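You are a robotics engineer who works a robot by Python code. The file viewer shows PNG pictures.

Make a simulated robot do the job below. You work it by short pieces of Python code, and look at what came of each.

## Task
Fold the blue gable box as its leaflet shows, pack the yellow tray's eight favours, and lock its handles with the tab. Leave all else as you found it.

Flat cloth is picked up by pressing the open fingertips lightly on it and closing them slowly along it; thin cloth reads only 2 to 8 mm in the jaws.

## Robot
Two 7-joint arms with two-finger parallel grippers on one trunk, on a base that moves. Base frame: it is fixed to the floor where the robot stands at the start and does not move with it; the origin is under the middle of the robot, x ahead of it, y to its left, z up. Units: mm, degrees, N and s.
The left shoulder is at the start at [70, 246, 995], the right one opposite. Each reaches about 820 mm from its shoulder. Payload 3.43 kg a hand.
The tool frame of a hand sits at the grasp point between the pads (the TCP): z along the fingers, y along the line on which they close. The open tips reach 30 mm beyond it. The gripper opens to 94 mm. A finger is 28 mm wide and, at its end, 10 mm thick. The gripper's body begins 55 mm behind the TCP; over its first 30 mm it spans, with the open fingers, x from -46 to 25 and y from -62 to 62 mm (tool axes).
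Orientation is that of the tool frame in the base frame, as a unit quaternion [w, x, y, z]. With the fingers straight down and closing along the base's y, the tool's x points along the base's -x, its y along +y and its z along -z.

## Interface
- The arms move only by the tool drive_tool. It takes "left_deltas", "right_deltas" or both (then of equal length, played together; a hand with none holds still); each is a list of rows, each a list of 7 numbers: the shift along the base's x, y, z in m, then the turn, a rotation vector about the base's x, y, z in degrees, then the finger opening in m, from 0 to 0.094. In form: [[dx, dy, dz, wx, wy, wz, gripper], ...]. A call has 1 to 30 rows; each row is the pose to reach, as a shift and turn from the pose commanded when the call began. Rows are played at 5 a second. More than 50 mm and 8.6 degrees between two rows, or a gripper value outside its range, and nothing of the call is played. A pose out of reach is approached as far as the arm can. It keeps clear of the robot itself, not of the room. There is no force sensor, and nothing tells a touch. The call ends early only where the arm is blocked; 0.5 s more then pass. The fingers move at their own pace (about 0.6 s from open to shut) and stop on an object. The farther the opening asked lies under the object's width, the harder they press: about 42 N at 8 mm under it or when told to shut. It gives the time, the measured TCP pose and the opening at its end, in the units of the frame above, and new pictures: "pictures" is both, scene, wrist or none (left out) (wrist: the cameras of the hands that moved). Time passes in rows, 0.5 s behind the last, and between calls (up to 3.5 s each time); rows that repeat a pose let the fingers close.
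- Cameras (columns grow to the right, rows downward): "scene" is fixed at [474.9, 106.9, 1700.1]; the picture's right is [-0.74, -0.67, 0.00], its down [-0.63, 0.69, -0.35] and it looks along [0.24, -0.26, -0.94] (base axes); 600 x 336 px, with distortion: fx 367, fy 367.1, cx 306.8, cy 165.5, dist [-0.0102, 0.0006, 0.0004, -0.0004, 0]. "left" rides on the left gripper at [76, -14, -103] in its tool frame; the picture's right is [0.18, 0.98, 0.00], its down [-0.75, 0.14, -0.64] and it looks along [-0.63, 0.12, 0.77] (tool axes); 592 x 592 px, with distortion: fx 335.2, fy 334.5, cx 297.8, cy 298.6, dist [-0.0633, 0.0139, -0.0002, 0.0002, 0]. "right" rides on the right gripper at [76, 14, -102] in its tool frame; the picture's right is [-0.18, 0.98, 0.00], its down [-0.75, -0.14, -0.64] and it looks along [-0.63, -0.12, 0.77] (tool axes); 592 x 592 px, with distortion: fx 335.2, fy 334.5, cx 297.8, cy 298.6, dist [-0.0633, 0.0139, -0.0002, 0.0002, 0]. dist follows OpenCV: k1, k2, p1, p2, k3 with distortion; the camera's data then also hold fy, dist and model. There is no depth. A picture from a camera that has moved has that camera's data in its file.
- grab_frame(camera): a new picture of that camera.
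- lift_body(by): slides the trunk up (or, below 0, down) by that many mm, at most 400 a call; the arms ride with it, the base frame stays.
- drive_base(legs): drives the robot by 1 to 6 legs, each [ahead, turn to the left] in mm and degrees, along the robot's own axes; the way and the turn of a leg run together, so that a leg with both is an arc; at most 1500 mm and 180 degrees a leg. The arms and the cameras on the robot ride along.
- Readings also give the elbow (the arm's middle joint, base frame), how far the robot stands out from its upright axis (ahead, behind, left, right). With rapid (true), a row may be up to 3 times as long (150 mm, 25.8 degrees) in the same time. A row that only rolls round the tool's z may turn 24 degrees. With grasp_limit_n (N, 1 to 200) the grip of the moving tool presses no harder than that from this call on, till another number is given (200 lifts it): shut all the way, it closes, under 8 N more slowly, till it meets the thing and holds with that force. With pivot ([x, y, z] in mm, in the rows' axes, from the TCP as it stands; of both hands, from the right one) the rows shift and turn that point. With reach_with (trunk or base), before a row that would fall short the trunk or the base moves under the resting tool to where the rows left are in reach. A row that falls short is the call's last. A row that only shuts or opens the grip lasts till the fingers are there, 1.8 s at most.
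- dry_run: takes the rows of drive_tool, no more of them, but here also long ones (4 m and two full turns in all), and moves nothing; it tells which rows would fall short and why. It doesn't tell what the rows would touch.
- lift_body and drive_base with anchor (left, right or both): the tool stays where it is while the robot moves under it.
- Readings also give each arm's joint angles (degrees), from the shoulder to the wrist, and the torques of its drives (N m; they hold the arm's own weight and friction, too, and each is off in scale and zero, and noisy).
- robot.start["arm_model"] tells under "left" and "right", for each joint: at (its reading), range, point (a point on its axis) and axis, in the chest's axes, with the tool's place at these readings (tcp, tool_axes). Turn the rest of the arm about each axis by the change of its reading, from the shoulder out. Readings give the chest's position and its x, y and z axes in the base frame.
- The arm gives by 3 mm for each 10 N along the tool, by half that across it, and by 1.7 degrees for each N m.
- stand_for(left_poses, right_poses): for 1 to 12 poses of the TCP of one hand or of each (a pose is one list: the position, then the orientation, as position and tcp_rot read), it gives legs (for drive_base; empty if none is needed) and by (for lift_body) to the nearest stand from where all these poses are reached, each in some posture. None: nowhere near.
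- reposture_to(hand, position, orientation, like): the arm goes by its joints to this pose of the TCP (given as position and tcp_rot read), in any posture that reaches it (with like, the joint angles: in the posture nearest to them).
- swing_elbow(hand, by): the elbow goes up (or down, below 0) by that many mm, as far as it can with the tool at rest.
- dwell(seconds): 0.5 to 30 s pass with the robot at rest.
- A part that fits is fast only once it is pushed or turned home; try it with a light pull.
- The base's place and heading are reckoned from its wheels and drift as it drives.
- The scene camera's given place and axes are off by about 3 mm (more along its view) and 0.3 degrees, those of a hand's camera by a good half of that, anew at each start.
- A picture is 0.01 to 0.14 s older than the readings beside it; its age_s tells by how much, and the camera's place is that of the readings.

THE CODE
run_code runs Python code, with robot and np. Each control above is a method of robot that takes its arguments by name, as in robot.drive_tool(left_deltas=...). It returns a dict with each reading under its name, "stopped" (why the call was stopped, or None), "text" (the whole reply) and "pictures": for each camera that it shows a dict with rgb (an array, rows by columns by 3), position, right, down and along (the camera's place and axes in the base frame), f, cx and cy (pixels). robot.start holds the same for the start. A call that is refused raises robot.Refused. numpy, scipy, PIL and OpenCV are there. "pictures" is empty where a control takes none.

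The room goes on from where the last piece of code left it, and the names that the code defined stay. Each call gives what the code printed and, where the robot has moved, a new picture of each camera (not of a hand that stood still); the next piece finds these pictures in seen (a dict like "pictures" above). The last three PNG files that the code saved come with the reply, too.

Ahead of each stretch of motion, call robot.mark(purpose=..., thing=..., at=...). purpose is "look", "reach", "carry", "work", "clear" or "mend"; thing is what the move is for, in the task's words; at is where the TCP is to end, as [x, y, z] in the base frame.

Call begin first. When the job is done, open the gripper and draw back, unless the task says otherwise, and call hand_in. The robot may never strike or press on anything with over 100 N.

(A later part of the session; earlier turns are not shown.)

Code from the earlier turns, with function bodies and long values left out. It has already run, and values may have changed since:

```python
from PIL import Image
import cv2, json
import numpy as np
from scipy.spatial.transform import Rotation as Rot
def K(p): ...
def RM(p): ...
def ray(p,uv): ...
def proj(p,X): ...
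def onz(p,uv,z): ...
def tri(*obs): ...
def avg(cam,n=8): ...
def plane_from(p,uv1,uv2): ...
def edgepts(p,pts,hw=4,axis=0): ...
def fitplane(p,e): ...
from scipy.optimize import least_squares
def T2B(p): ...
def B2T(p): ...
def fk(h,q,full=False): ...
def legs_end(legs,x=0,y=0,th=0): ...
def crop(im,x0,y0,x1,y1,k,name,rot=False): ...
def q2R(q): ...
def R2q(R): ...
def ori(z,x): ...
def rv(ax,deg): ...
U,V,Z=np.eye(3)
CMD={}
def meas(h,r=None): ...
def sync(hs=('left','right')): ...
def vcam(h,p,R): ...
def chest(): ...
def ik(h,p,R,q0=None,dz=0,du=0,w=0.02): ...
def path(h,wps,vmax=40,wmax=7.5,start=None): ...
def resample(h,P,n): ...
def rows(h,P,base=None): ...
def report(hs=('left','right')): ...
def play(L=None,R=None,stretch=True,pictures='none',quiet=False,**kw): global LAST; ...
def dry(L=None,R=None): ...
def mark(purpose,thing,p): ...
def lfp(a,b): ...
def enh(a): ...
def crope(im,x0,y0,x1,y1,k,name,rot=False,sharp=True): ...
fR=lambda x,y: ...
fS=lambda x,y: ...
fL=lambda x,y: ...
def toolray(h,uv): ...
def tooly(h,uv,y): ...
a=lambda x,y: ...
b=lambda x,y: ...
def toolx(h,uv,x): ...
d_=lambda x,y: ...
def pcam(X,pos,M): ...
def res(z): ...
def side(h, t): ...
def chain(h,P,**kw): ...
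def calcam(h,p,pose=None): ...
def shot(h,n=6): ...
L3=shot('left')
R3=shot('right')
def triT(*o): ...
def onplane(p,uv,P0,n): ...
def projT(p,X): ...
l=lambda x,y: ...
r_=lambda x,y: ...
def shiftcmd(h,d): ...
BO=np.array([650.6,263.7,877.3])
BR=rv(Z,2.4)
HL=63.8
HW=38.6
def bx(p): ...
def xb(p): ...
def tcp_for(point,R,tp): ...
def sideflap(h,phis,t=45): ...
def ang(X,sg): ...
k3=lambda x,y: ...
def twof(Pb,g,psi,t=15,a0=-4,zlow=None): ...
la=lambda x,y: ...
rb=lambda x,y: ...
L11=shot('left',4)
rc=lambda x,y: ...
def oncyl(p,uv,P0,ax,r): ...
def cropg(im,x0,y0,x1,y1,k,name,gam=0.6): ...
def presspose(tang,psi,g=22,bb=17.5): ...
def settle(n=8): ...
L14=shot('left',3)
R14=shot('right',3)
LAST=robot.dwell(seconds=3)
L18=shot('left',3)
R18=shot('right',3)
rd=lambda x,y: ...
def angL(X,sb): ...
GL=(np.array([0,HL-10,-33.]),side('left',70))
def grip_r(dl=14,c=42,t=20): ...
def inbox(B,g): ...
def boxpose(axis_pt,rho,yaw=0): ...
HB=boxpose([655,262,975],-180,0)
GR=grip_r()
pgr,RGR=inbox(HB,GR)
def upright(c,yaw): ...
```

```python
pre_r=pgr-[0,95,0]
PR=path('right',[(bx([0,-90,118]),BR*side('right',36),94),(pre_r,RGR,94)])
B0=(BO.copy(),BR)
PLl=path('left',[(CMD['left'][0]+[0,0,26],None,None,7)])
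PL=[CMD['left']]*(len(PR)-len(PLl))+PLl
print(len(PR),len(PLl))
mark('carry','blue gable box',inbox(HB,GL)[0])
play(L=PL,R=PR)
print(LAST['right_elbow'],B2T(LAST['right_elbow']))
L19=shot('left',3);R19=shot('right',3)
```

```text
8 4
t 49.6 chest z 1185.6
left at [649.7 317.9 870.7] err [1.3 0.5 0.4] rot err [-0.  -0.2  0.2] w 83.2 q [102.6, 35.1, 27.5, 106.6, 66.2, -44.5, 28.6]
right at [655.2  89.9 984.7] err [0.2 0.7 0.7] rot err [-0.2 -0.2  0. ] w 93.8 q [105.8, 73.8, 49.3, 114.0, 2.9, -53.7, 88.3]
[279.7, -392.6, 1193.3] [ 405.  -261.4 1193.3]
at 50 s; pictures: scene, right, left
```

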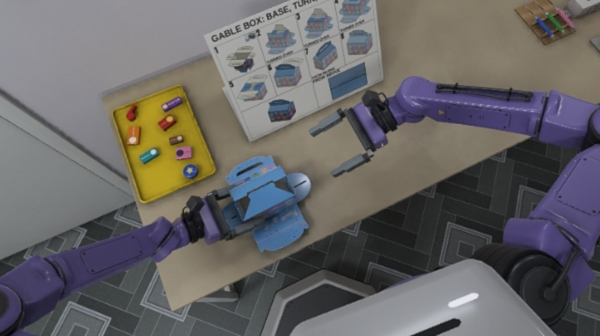

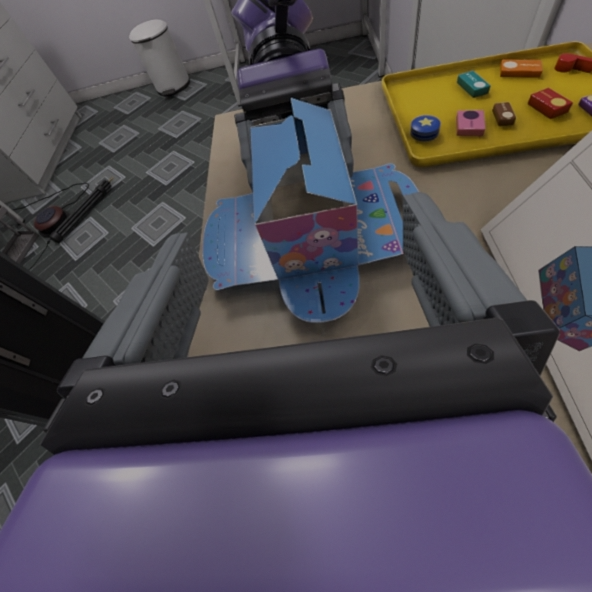

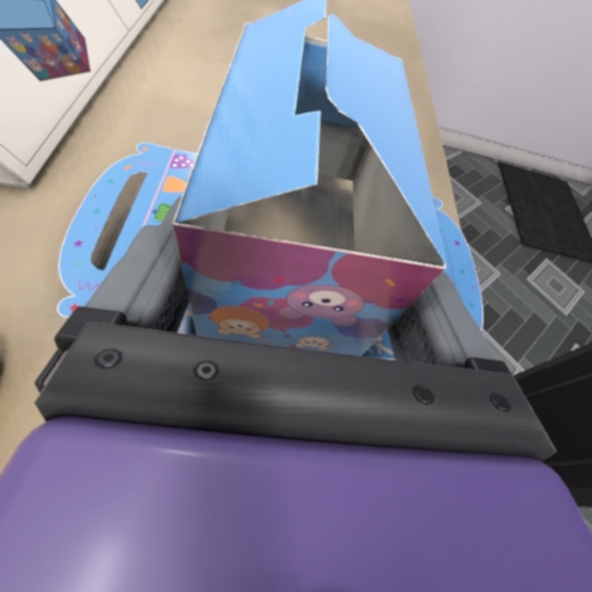

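```python
W=[]
for rho,z in ((8,900),(16,925),(32,955),(56,972),(88,975),(120,975),(150,975),(180,975)):
    W.append(inbox(boxpose([655,262,z],-rho,2.4*(1-rho/180)),GL)+(77,))
P=path('left',W,wmax=8.3);print(len(P))
play(L=P)
L20=shot('left',3);R20=shot('right',4)
def show(p,pts,name,box=None,k=3,lines=()):
    x0,y0,x1,y1=box or (0,0,p['rgb'].shape[1],p['rgb'].shape[0])
    a=cv2.resize(enh(p['rgb'][y0:y1,x0:x1]),None,fx=k,fy=k,interpolation=cv2.INTER_CUBIC)
    f=lambda X:tuple(int(round(v)) for v in (projT(p,X)[0]+.5-[x0,y0])*k)
    for X in pts: cv2.circle(a,f(X),5,(255,0,0),1)
    Image.fromarray(a).save(name)
def corners(B): return [B[0]+B[1].apply([b*HW,a*HL,z]) for b in (-1,1) for a in (-1,1) for z in (0,-77)]
show(R20,corners(HB),'a.png',(60,0,560,340))
```

```text
23
t 54.9 chest z 1181.6
left at [656.8 316.2 974. ] err [ 1.8  0.4 -1. ] rot err [-0.1  0.1 -0. ] w 83.2 q [74.9, 49.7, 61.8, 100.1, 58.7, -74.4, -132.0]
at 55 s; pictures: scene, left, a.png
```

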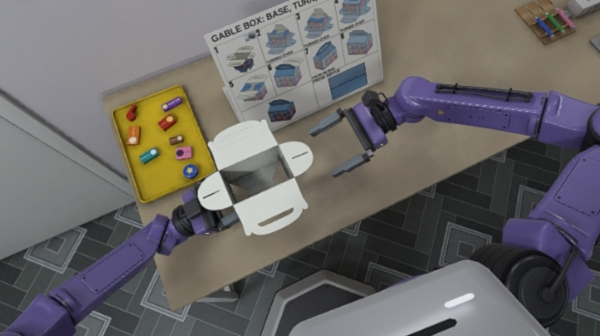

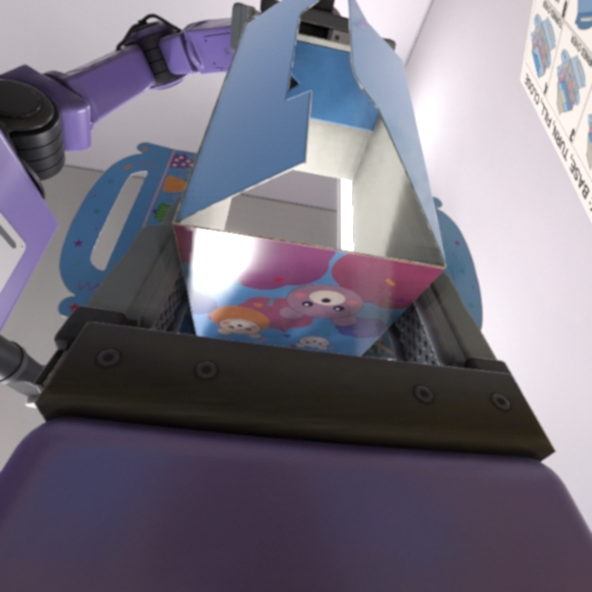

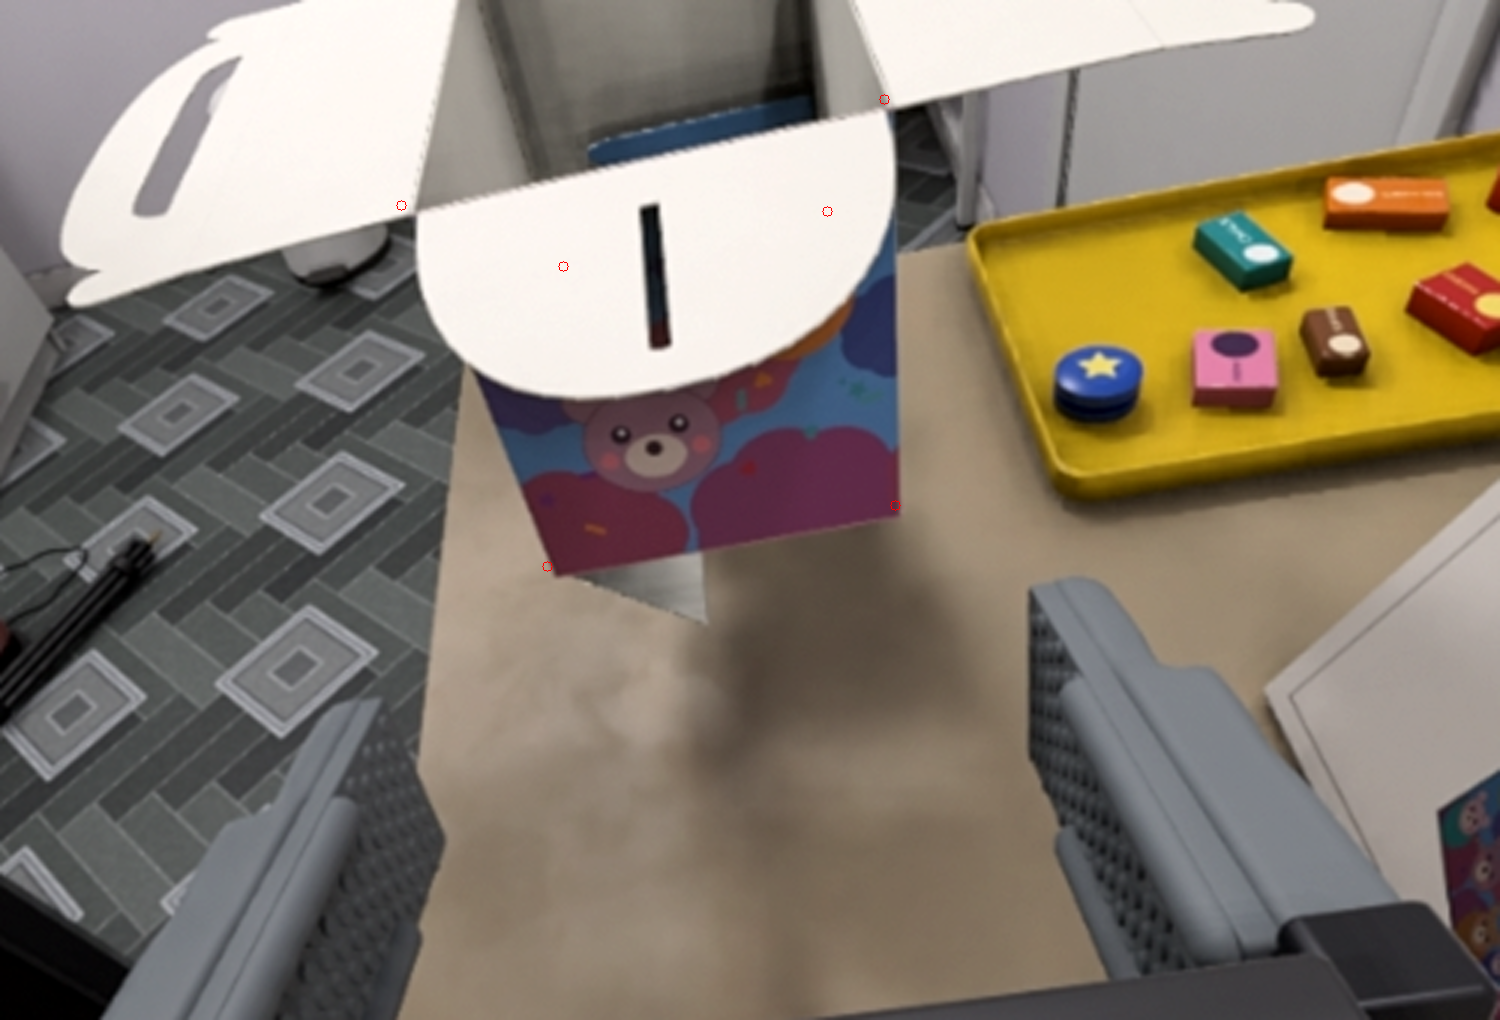

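```python
def fitbox(obs,B,prior=(5,3)):
    def res(z):
        R=Rot.from_rotvec(np.radians(z[3:]))*B[1];o=B[0]+z[:3];out=[]
        for p,X,uv in obs: out+=list(projT(p,o+R.apply(X))[0]-uv)
        return np.r_[out,z[:3]/prior[0],z[3:]/prior[1]]
    o=least_squares(res,np.zeros(6));print('shift',o.x[:3],'rot',o.x[3:],'res',o.fun[:-6])
    return B[0]+o.x[:3],Rot.from_rotvec(np.radians(o.x[3:]))*B[1]
ra=lambda x,y:(60+x/3-.5,y/3-.5)
HBm=fitbox([(R20,[HW,-HL,0],ra(555,576)),(R20,[-HW,-HL,0],ra(900,515)),(R20,[HW,-HL,-77],ra(417,214)),(R20,[-HW,-HL,-77],ra(890,108))],HB)
def tob(B,X): return B[1].inv().apply(np.array(X)-B[0])
def fromb(B,X): return B[0]+B[1].apply(np.array(X,float))
for X in oncyl(R20,ra(708,623),fromb(HBm,[HW,0,-0.7]),HBm[1].apply(V),39): print(tob(HBm,X))
for X in oncyl(R20,ra(670,397),fromb(HBm,[0,-HL,-77]),HBm[1].apply(U),55): print(tob(HBm,X))
crope(L20['rgb'],140,0,530,290,3.6,'a.png');crope(L19['rgb'],140,0,530,290,3.6,'b.png')
```

```text
shift [ 0.4 -0.6 -4.6] rot [-1.9  0.1  0.7] res [-0.  -0.1  0.2 -0.3 -0.3 -0.1  0.2  0.3]
[   3.2 -105.8  -17. ]
[  7.7 -62.2  23.1]
[  -0.1 -118.2  -69.1]
[  6.3 -45.  -25.3]
at 55 s; pictures: a.png, b.png
```

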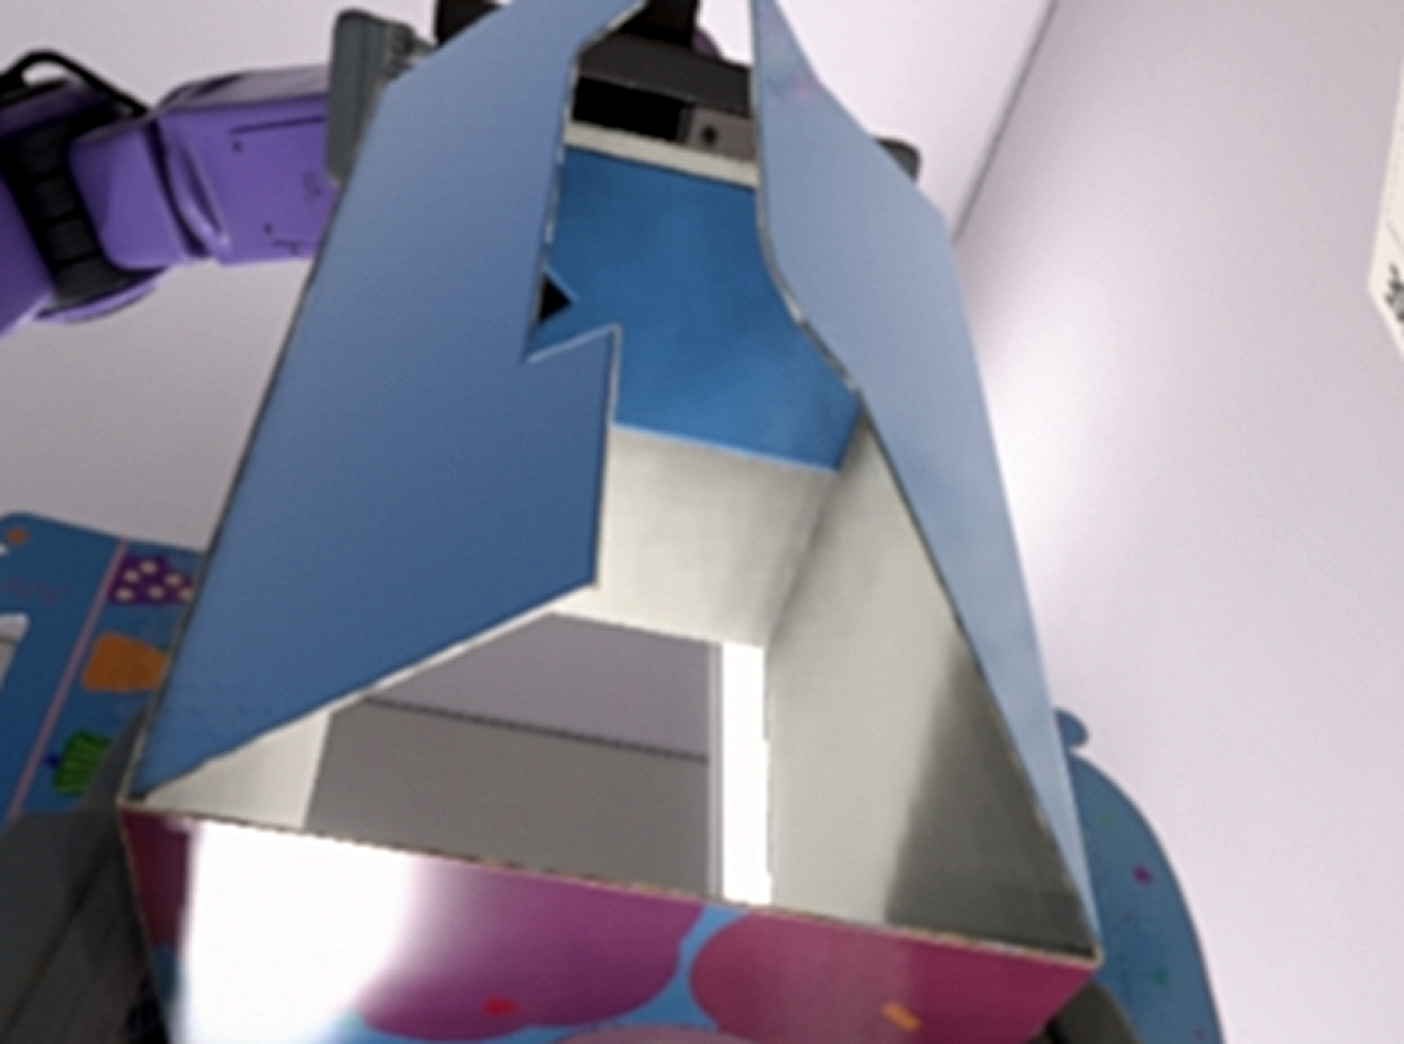

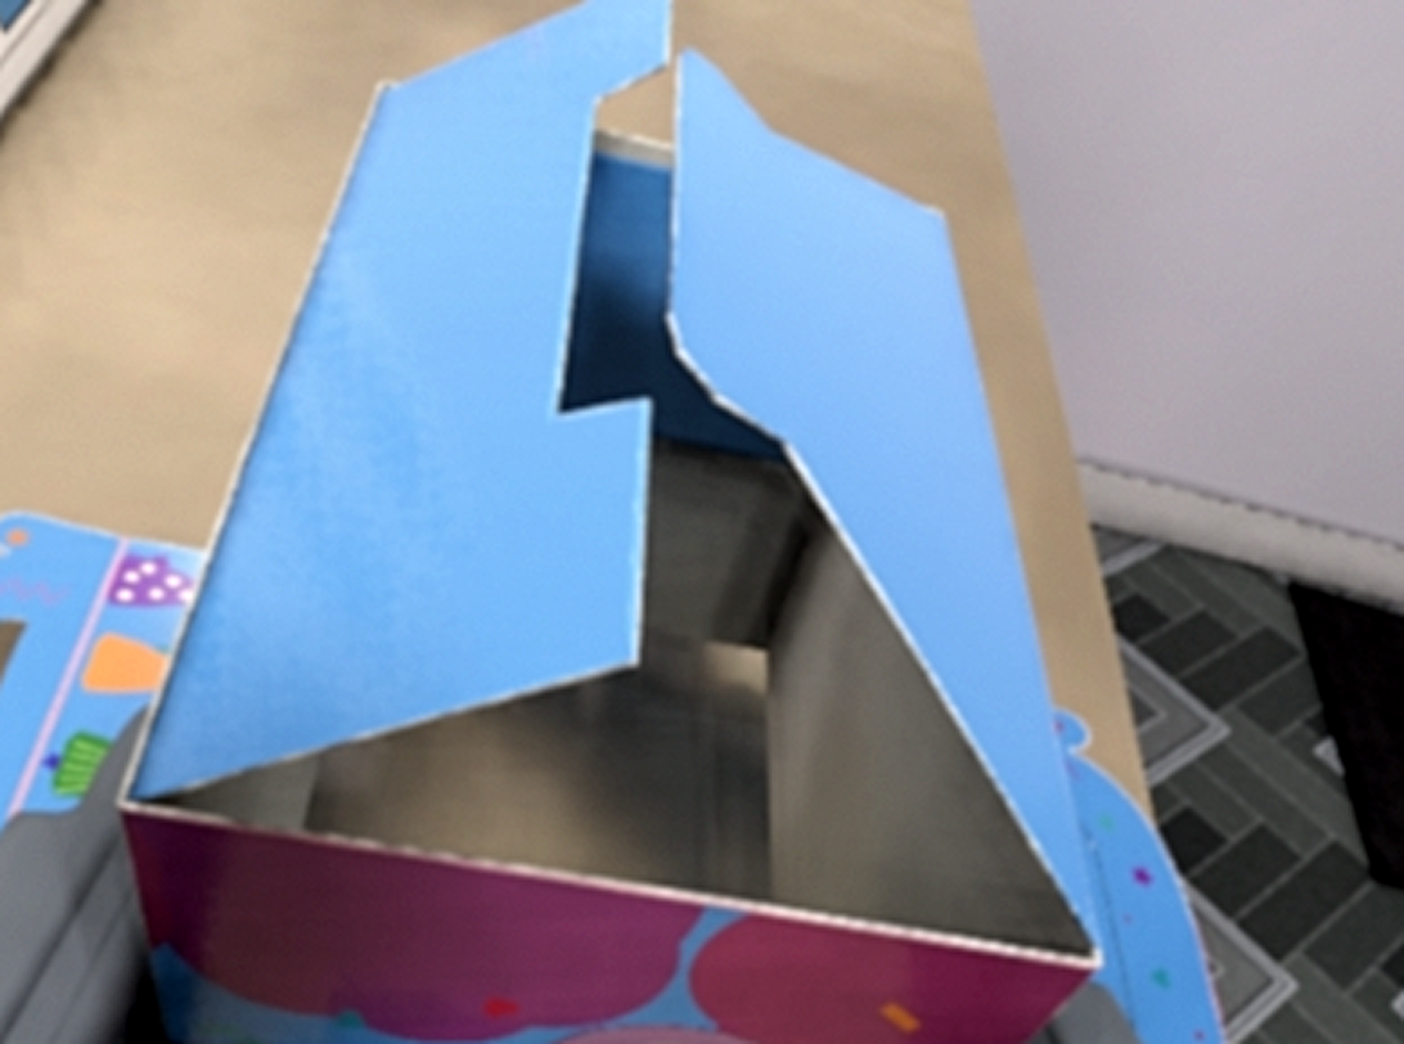

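```python
dE=fromb(HBm,[0,-HL,-38])-fromb(HB,[0,-HL,-38]);print(dE)
HB2=(HB[0]+dE,HB[1]);GR=grip_r(13.5,42,20)
pgr,RGR=inbox(HB2,GR)
mark('reach','blue gable box',pgr)
play(R=path('right',[(pgr-[0,25,0],RGR,94,24),(pgr,RGR,94,12.6)])+[(pgr,RGR,74)],grasp_limit_n=9)
R21=shot('right',3)
show(R21,corners(HB2),'a.png',(60,0,560,340))
```

```text
[ 1.2  0.7 -2.5]
t 58.6 chest z 1181.6
right at [655.  185.8 982.6] err [-1.2  0.4  1.1] rot err [-0.4 -0.1 -0.1] w 77.0 q [101.6, 59.6, 53.4, 117.0, 6.1, -35.4, 81.5]
at 59 s; pictures: scene, right, a.png
```

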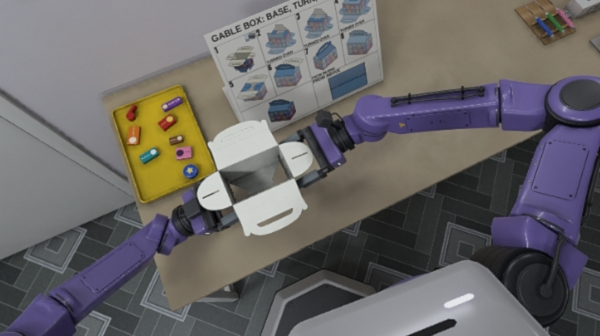

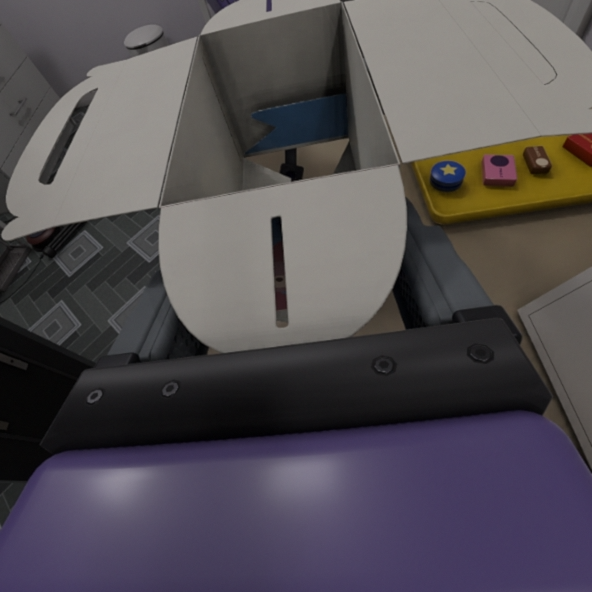

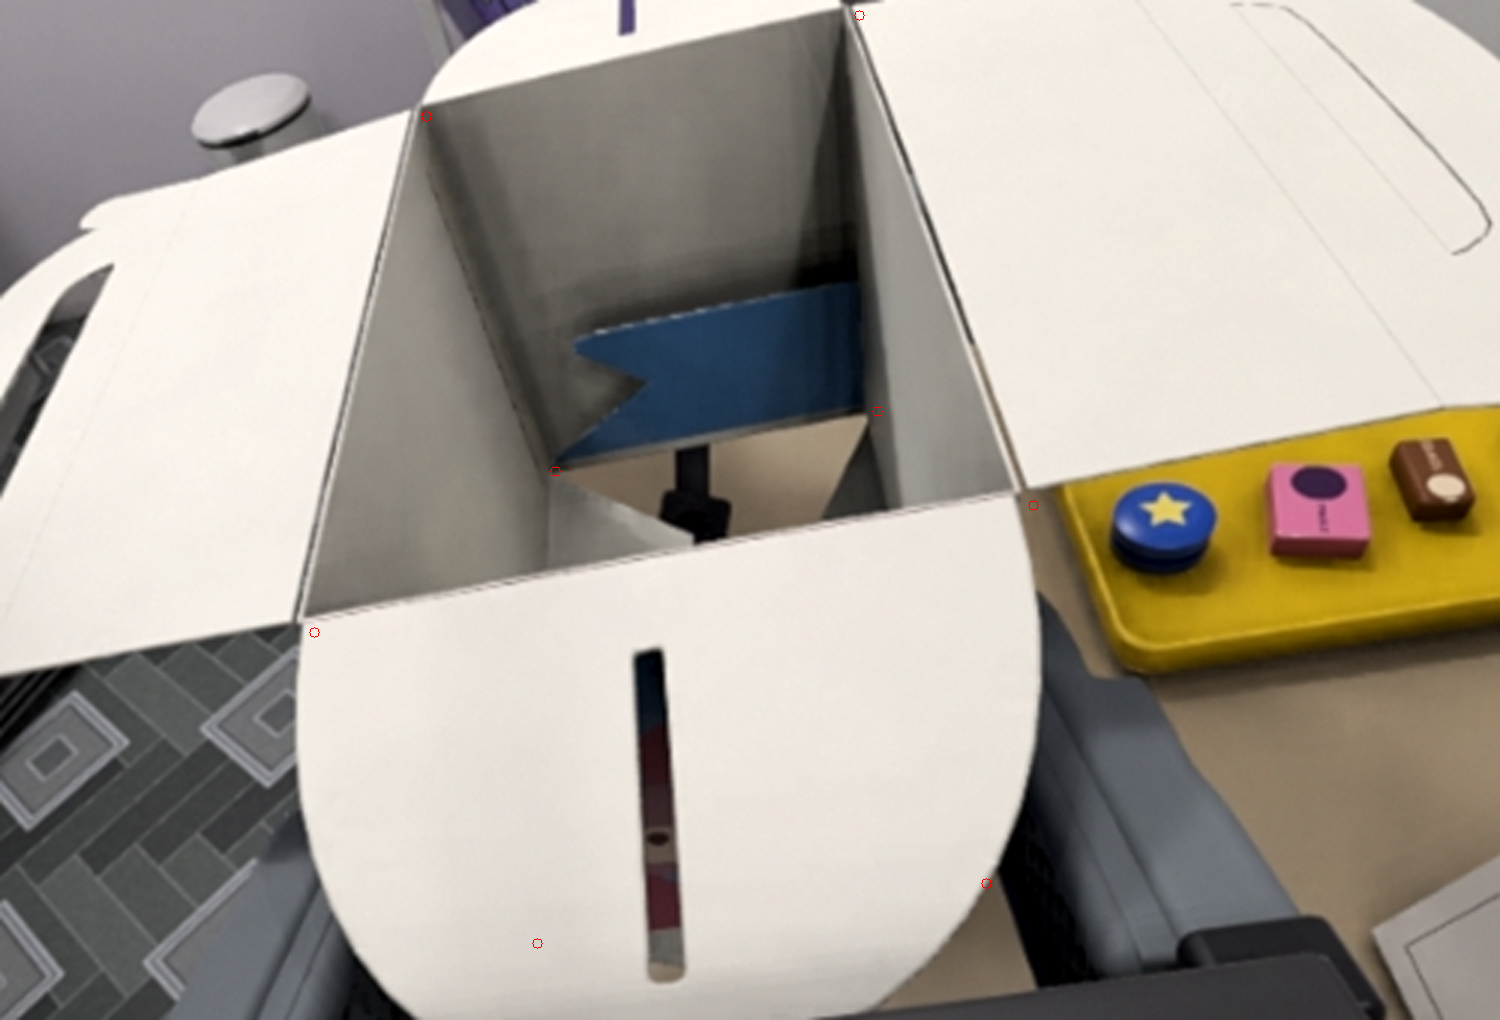

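```python
p,R,g=CMD['left']
mark('clear','blue gable box',p+[0,85,0])
play(L=[(p,R,94)]+path('left',[(p+[0,30,0],R,94,15),(p+[0,85,0],R,94,28)],start=(p,R,94)),grasp_limit_n=200)
R22=shot('right',4)
show(R22,corners(HB2),'a.png',(60,0,560,340))
```

```text
t 60.5 chest z 1181.6
left at [656.4 400.1 975.3] err [ 1.4 -0.7  0.3] rot err [ 0.5 -0.1 -0.3] w 94.1 q [77.1, 60.1, 59.5, 98.6, 55.6, -85.6, -120.9]
at 60 s; pictures: scene, left, a.png
```

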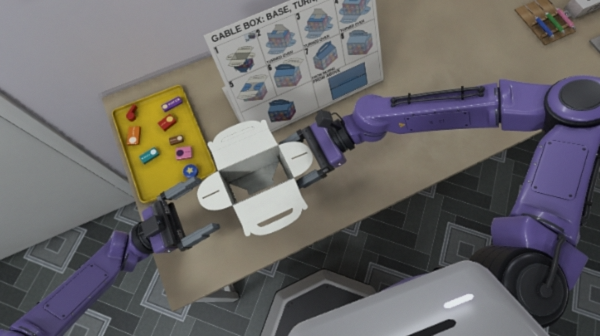

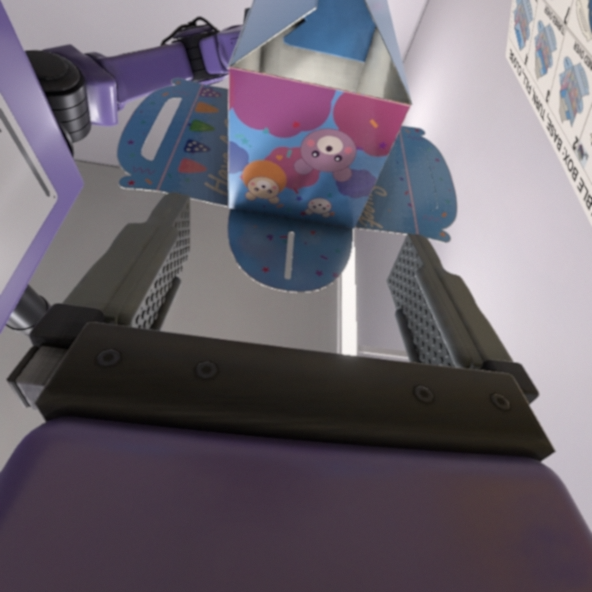

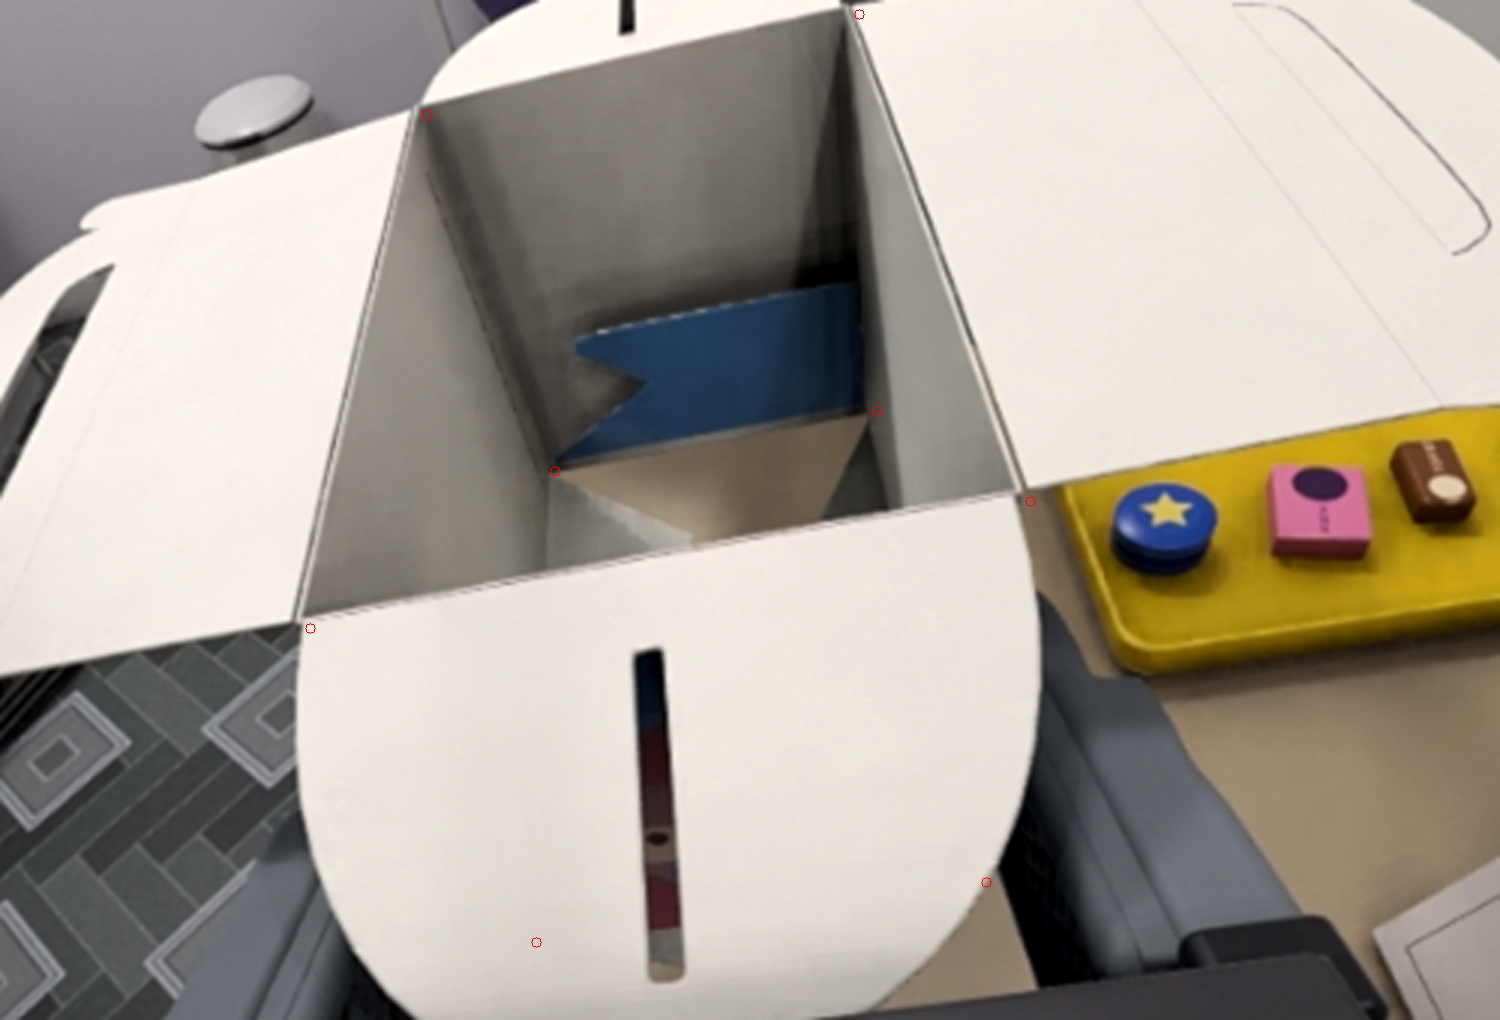

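```python
L22=shot('left',4)
obs=[(R22,[HW,-HL,-77.3],ra(301,621)),(R22,[-HW,-HL,-77.3],ra(1019,492)),(R22,[HW,HL,-77.3],ra(418,106)),(R22,[-HW,HL,-77.3],ra(848,6)),(R22,[HW,HL,0],ra(552,470)),(R22,[-HW,HL,0],ra(868,415)),
(L22,[HW,HL,0],(229.5,67.5)),(L22,[-HW,HL,0],(411,103.5)),(L22,[HW,HL,-77.3],(228.5,208)),(L22,[-HW,HL,-77.3],(353.5,228.5))]
HBf=fitbox(obs,HB2)
pr,Rr=meas('right');GRf=(tob(HBf,pr),HBf[1].inv()*Rr);print(GRf[0],np.degrees((GRf[1]*GR[1].inv()).as_rotvec()))
for X in oncyl(R22,ra(720,307),fromb(HBf,[0,HL-.5,-1.5]),HBf[1].apply(U),33): print(tob(HBf,X))
UB=upright([700,228,800.2],-90)
W=[]
for f,z in ((0.35,915),(0.7,870),(1,835)):
    cc=HBf[0]+(UB[0]-HBf[0])*f;cc[2]=z;W.append(inbox(upright(cc,-90*f),GRf)+(74,))
PRc=path('right',W);PRd=path('right',[inbox(upright(UB[0]+[0,0,6],-90),GRf)+(74,8),inbox(UB,GRf)+(74,3)],start=PRc[-1])
dry(R=PRc+PRd)
RV=ori([0,0,-1],[1,0,0])
WL=[([665,420,1010],ori([0,-1,-0.35],[0,0,-1]),60),([690,400,1020],ori([0,-0.4,-1],[0.4,1,0]),30),([735,270,990],RV,0),([747,228,930],RV,0),([747,228,865],RV,0),([653,228,865],RV,0)]
P=path('left',WL);print(len(PRc),len(P),chain('left',P));dry(L=P)
```

```text
shift [-0.8 -0.1  0.7] rot [-0.2  0.  -0.2] res [-1.2 -0.4  0.8  0.2  1.4  1.3  2.7  1.1  0.2 -0.1  2.4 -1.6 -3.  -0.7
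 -0.7  2.4 -1.6 -1.1  0.6 -0.5]
[ -0.1 -77.1 -41.7] [ 0.1 -0.1 -0.2]
[ -7.6  58.  -34.1]
[ -6.3  93.7 -14.3]
right 20 every row is in reach
14 31 (array([113.1,  -2.7,  45.9,  95.6, -48.9, -54.2, -87.6]), 0.0029846587385800784)
left 31 every row is in reach
at 60 s; pictures: scene
```

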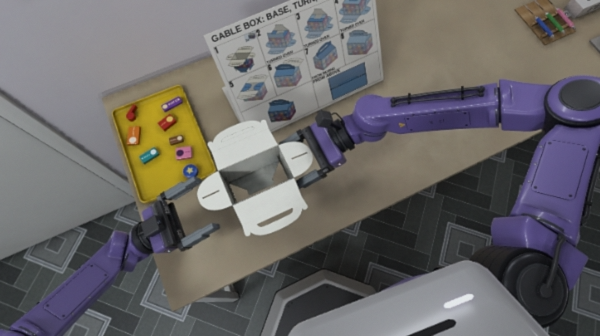

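```python
W=[]
for f,z in ((0.25,935),(0.6,885),(1,840)):
    cc=HBf[0]+(UB[0]-HBf[0])*f;cc[2]=z;W.append(inbox(upright(cc,-90*f),GRf)+(74,))
PRc=path('right',W,wmax=8);PRd=path('right',[inbox(upright(UB[0]+[0,0,6],-90),GRf)+(74,8),inbox(UB,GRf)+(74,3)],start=PRc[-1])
WL=[([660,455,1000],ori([0,-1,0.1],[0,0,-1]),94),([670,440,1020],ori([0,-1,-0.6],[0,0,-1]),94),([690,360,1020],ori([0,-0.4,-1],[0.4,1,0]),94),([705,228,965],RV,94)]
PL=path('left',WL,wmax=8.3);PR=[CMD['right']]*2+PRc+PRd
print(len(PL),len(PR));dry(L=PL)
mark('carry','blue gable box',PR[-1][0])
play(L=PL,R=PR,stretch=False)
settle()
L23=shot('left',4);R23=shot('right',4)
show(L23,corners(UB),'a.png',(100,0,500,340),3.5);show(R23,corners(UB),'b.png',(60,0,560,340))
```

```text
22 21
left 22 every row is in reach
t 65.4 chest z 1185.1
left at [705.5 228.2 964.6] err [ 0.5  0.2 -0.4] rot err [0.1 0.1 0.3] w 94.1 q [114.4, 5.1, 57.6, 88.1, -40.4, -75.3, -89.6]
right at [622.5 228.6 841.5] err [-0.4  0.6 -0.4] rot err [-0.1  0.1 -0. ] w 77.4 q [30.6, 29.3, 87.0, 116.7, -75.7, 108.8, 58.5]
at 65 s; pictures: scene, right, left, a.png, b.png
```

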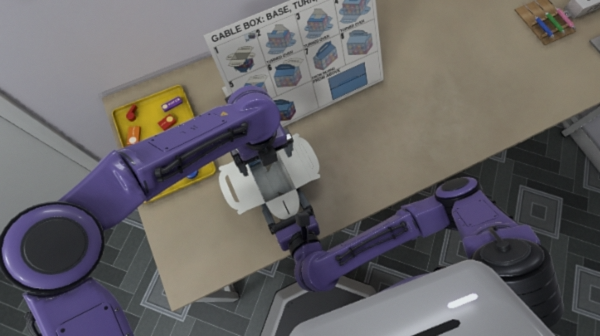

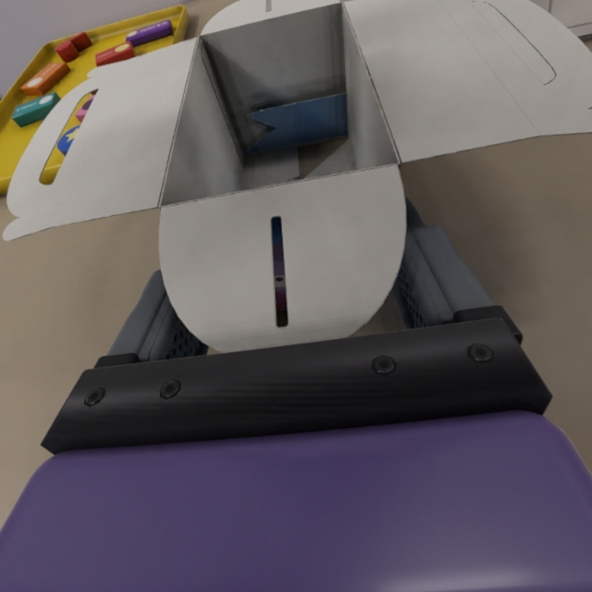

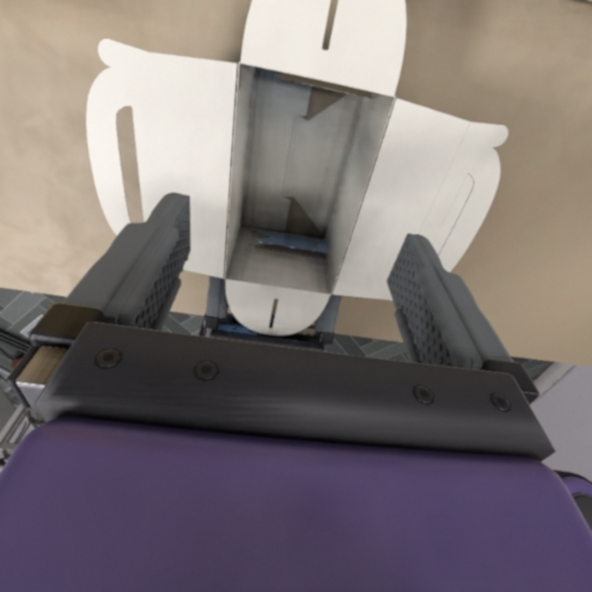

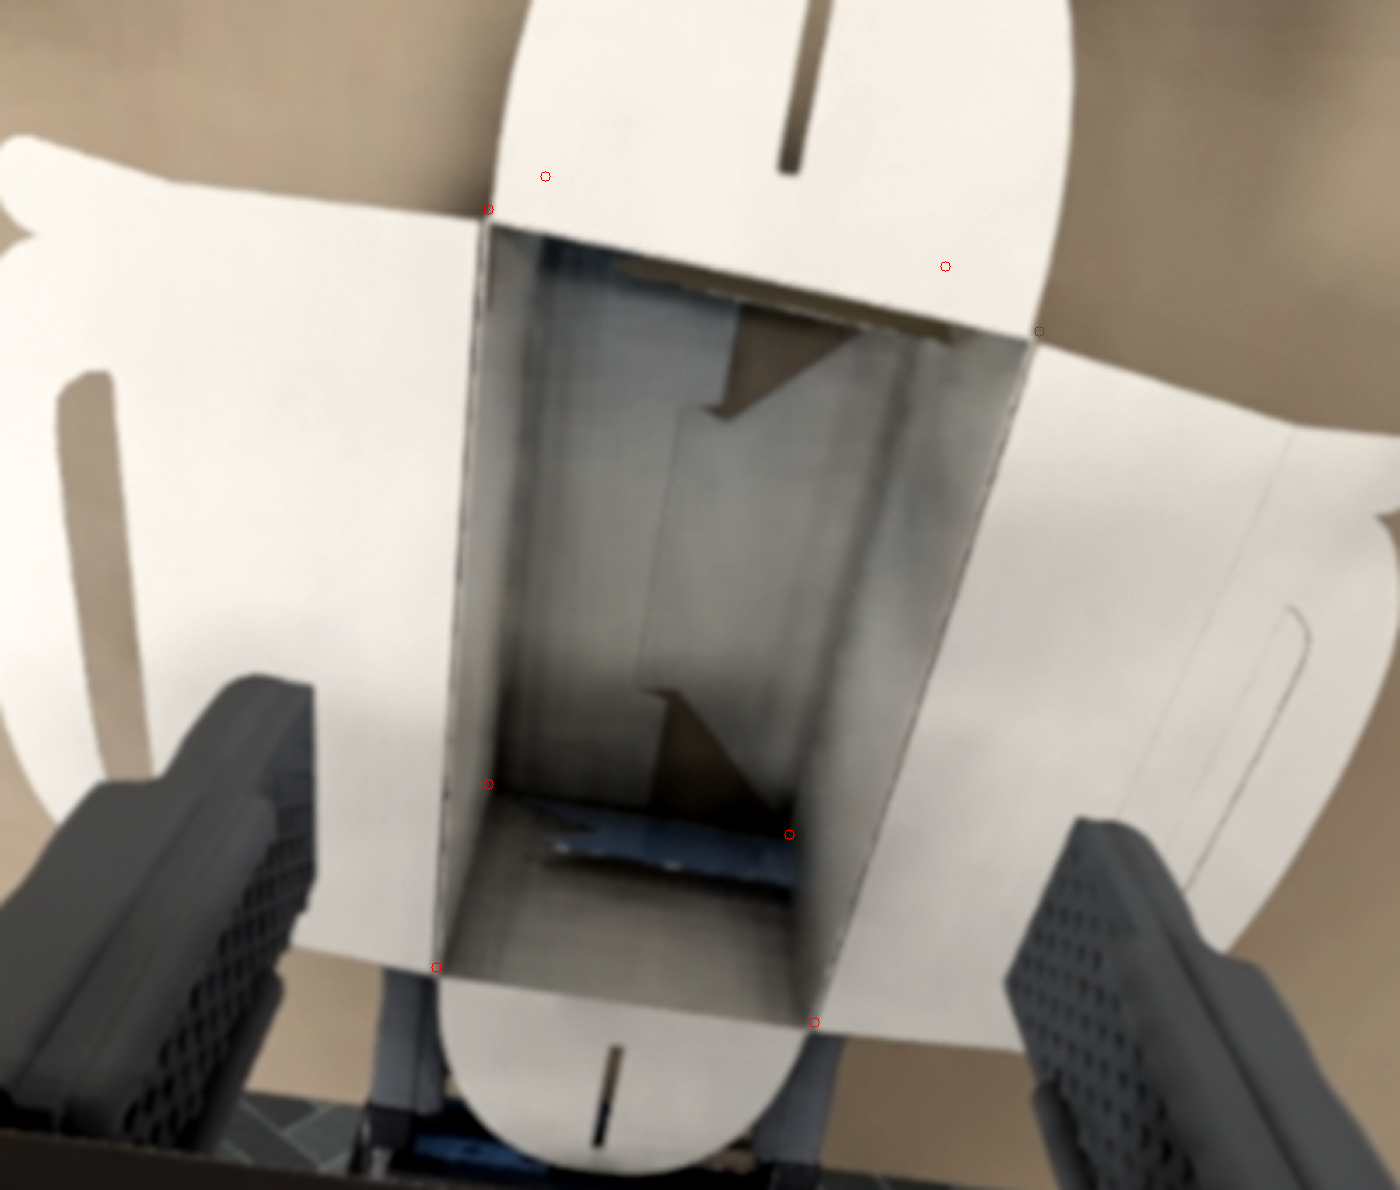

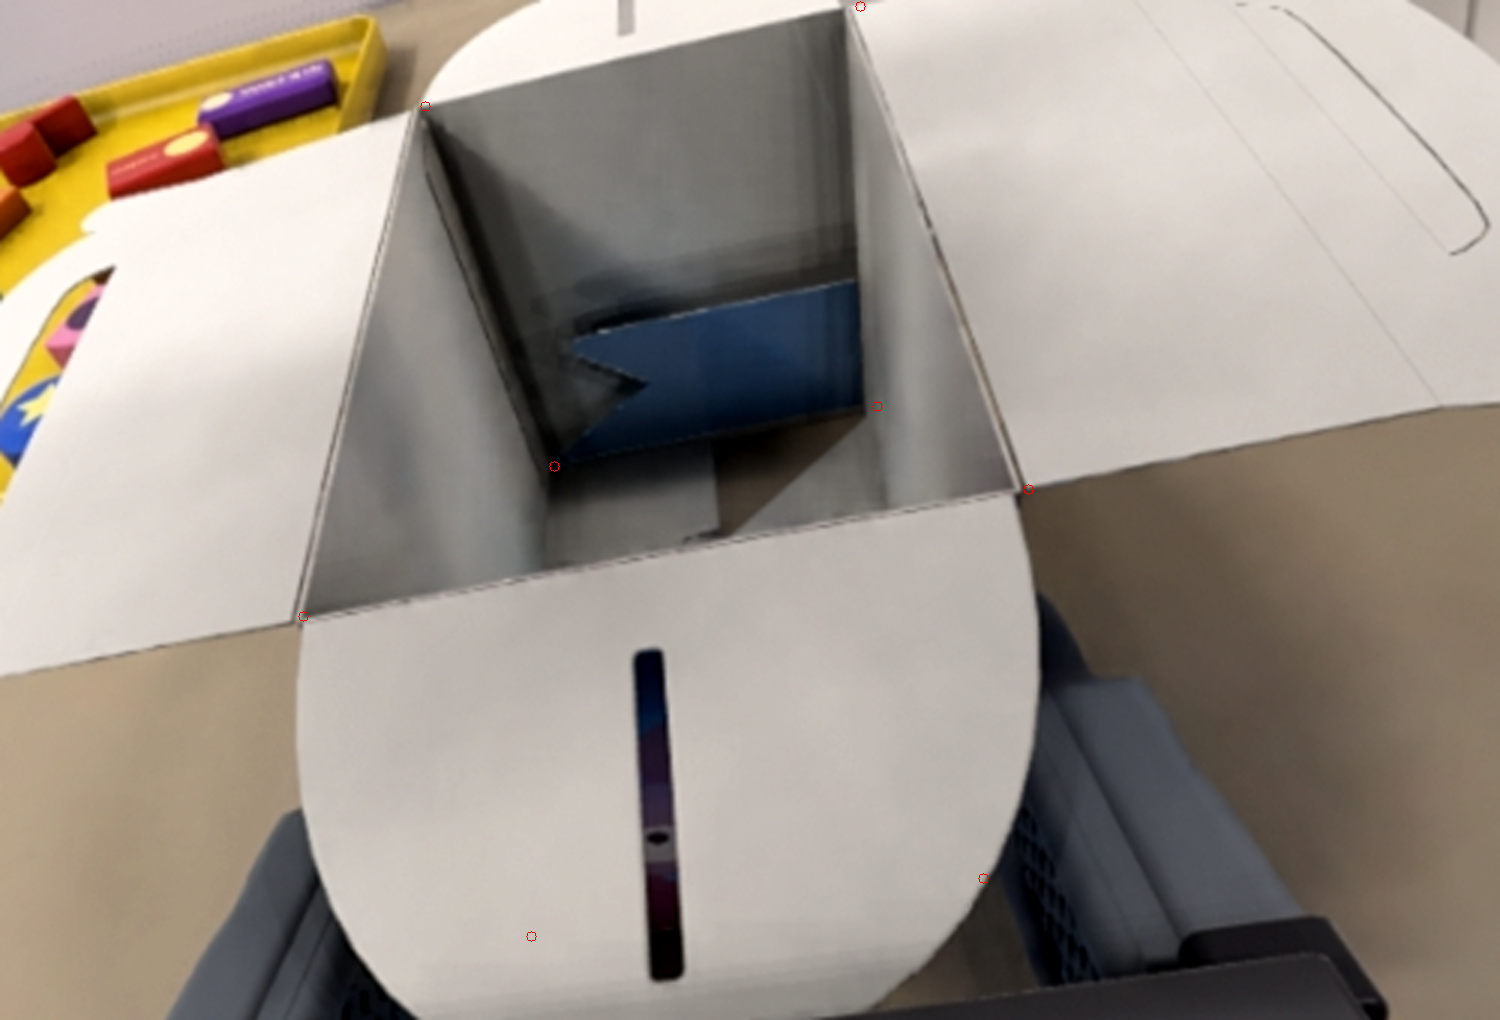

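```python
lb=lambda x,y:(100+x/3.5-.5,y/3.5-.5)
HH=77.3
obsL=[(L23,[HW,HL,-HH],lb(487,221)),(L23,[-HW,HL,-HH],lb(1034,343)),(L23,[HW,-HL,-HH],lb(438,976)),(L23,[-HW,-HL,-HH],lb(812,1030))]
obsR=[(R23,[HW,-HL,-HH],ra(301,621)),(R23,[-HW,-HL,-HH],ra(1019,492)),(R23,[HW,HL,-HH],ra(418,106)),(R23,[-HW,HL,-HH],ra(848,6)),(R23,[HW,HL,0],ra(552,472)),(R23,[-HW,HL,0],ra(868,415))]
UBl=fitbox(obsL,UB,(1,0.4));UBf=fitbox(obsL+obsR,UB,(3,1))
for (p,X,uv),(q,X2,uv2) in ((obsL[0],obsR[2]),(obsL[1],obsR[3]),(obsL[2],obsR[0]),(obsL[3],obsR[1])): print(triT((p,uv),(q,uv2)))
print('far edge',[tob(UBl,X) for X in oncyl(L23,lb(800,312),fromb(UBl,[0,HL-.5,-1.5]),UBl[1].apply(U),33)])
X,e=triT((L23,lb(617,268)),(R23,ra(571,341)));print('far hook',X,tob(UBf,X),e)
X,e=triT((L23,lb(948,343)),(R23,ra(858,279)));print('far corner',X,tob(UBf,X),e)
print('near edge',[tob(UBl,X) for X in oncyl(L23,lb(675,868),fromb(UBl,[0,-HL+.5,-1.5]),UBl[1].apply(U),33)])
cropg(L23['rgb'],230,50,410,130,8,'a.png');cropg(L23['rgb'],220,210,350,300,10,'b.png')
```

```text
shift [-1.3  0.   0.3] rot [ 0.  -0.1  0.1] res [-0.2  0.2  0.6 -0.2 -0.6 -0.6  0.3 -0.4]
shift [-1.3  0.7  0.1] rot [0.1 0.1 0.2] res [-1.8 -0.5 -1.  -1.3 -1.3 -0.8 -0.3 -0.9 -2.   0.3  2.5  0.5  0.3  0.7
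  2.4  0.5 -0.8 -0.6  1.8 -1.5]
(array([762.4, 267. , 877.9]), [0.4, 0.4])
(array([762.4, 190.7, 878.2]), [0.9, 0.9])
(array([634.5, 266.1, 878. ]), [0.0, 0.0])
(array([635. , 190.1, 878.2]), [0.5, 0.5])
far edge [array([ -9.6,  56. , -33.7]), array([-16.1,  48.8,  28.2])]
far hook [755.2 251.1 834.2] [ 22.2  56.5 -34. ] [1.0, 1.0]
far corner [755.2 192.7 835.4] [-36.2  56.3 -35.3] [0.4, 0.4]
near edge [array([ -8.1, -57.3, -34. ]), array([-13.3, -89.4,  18.8])]
at 65 s; pictures: a.png, b.png
```

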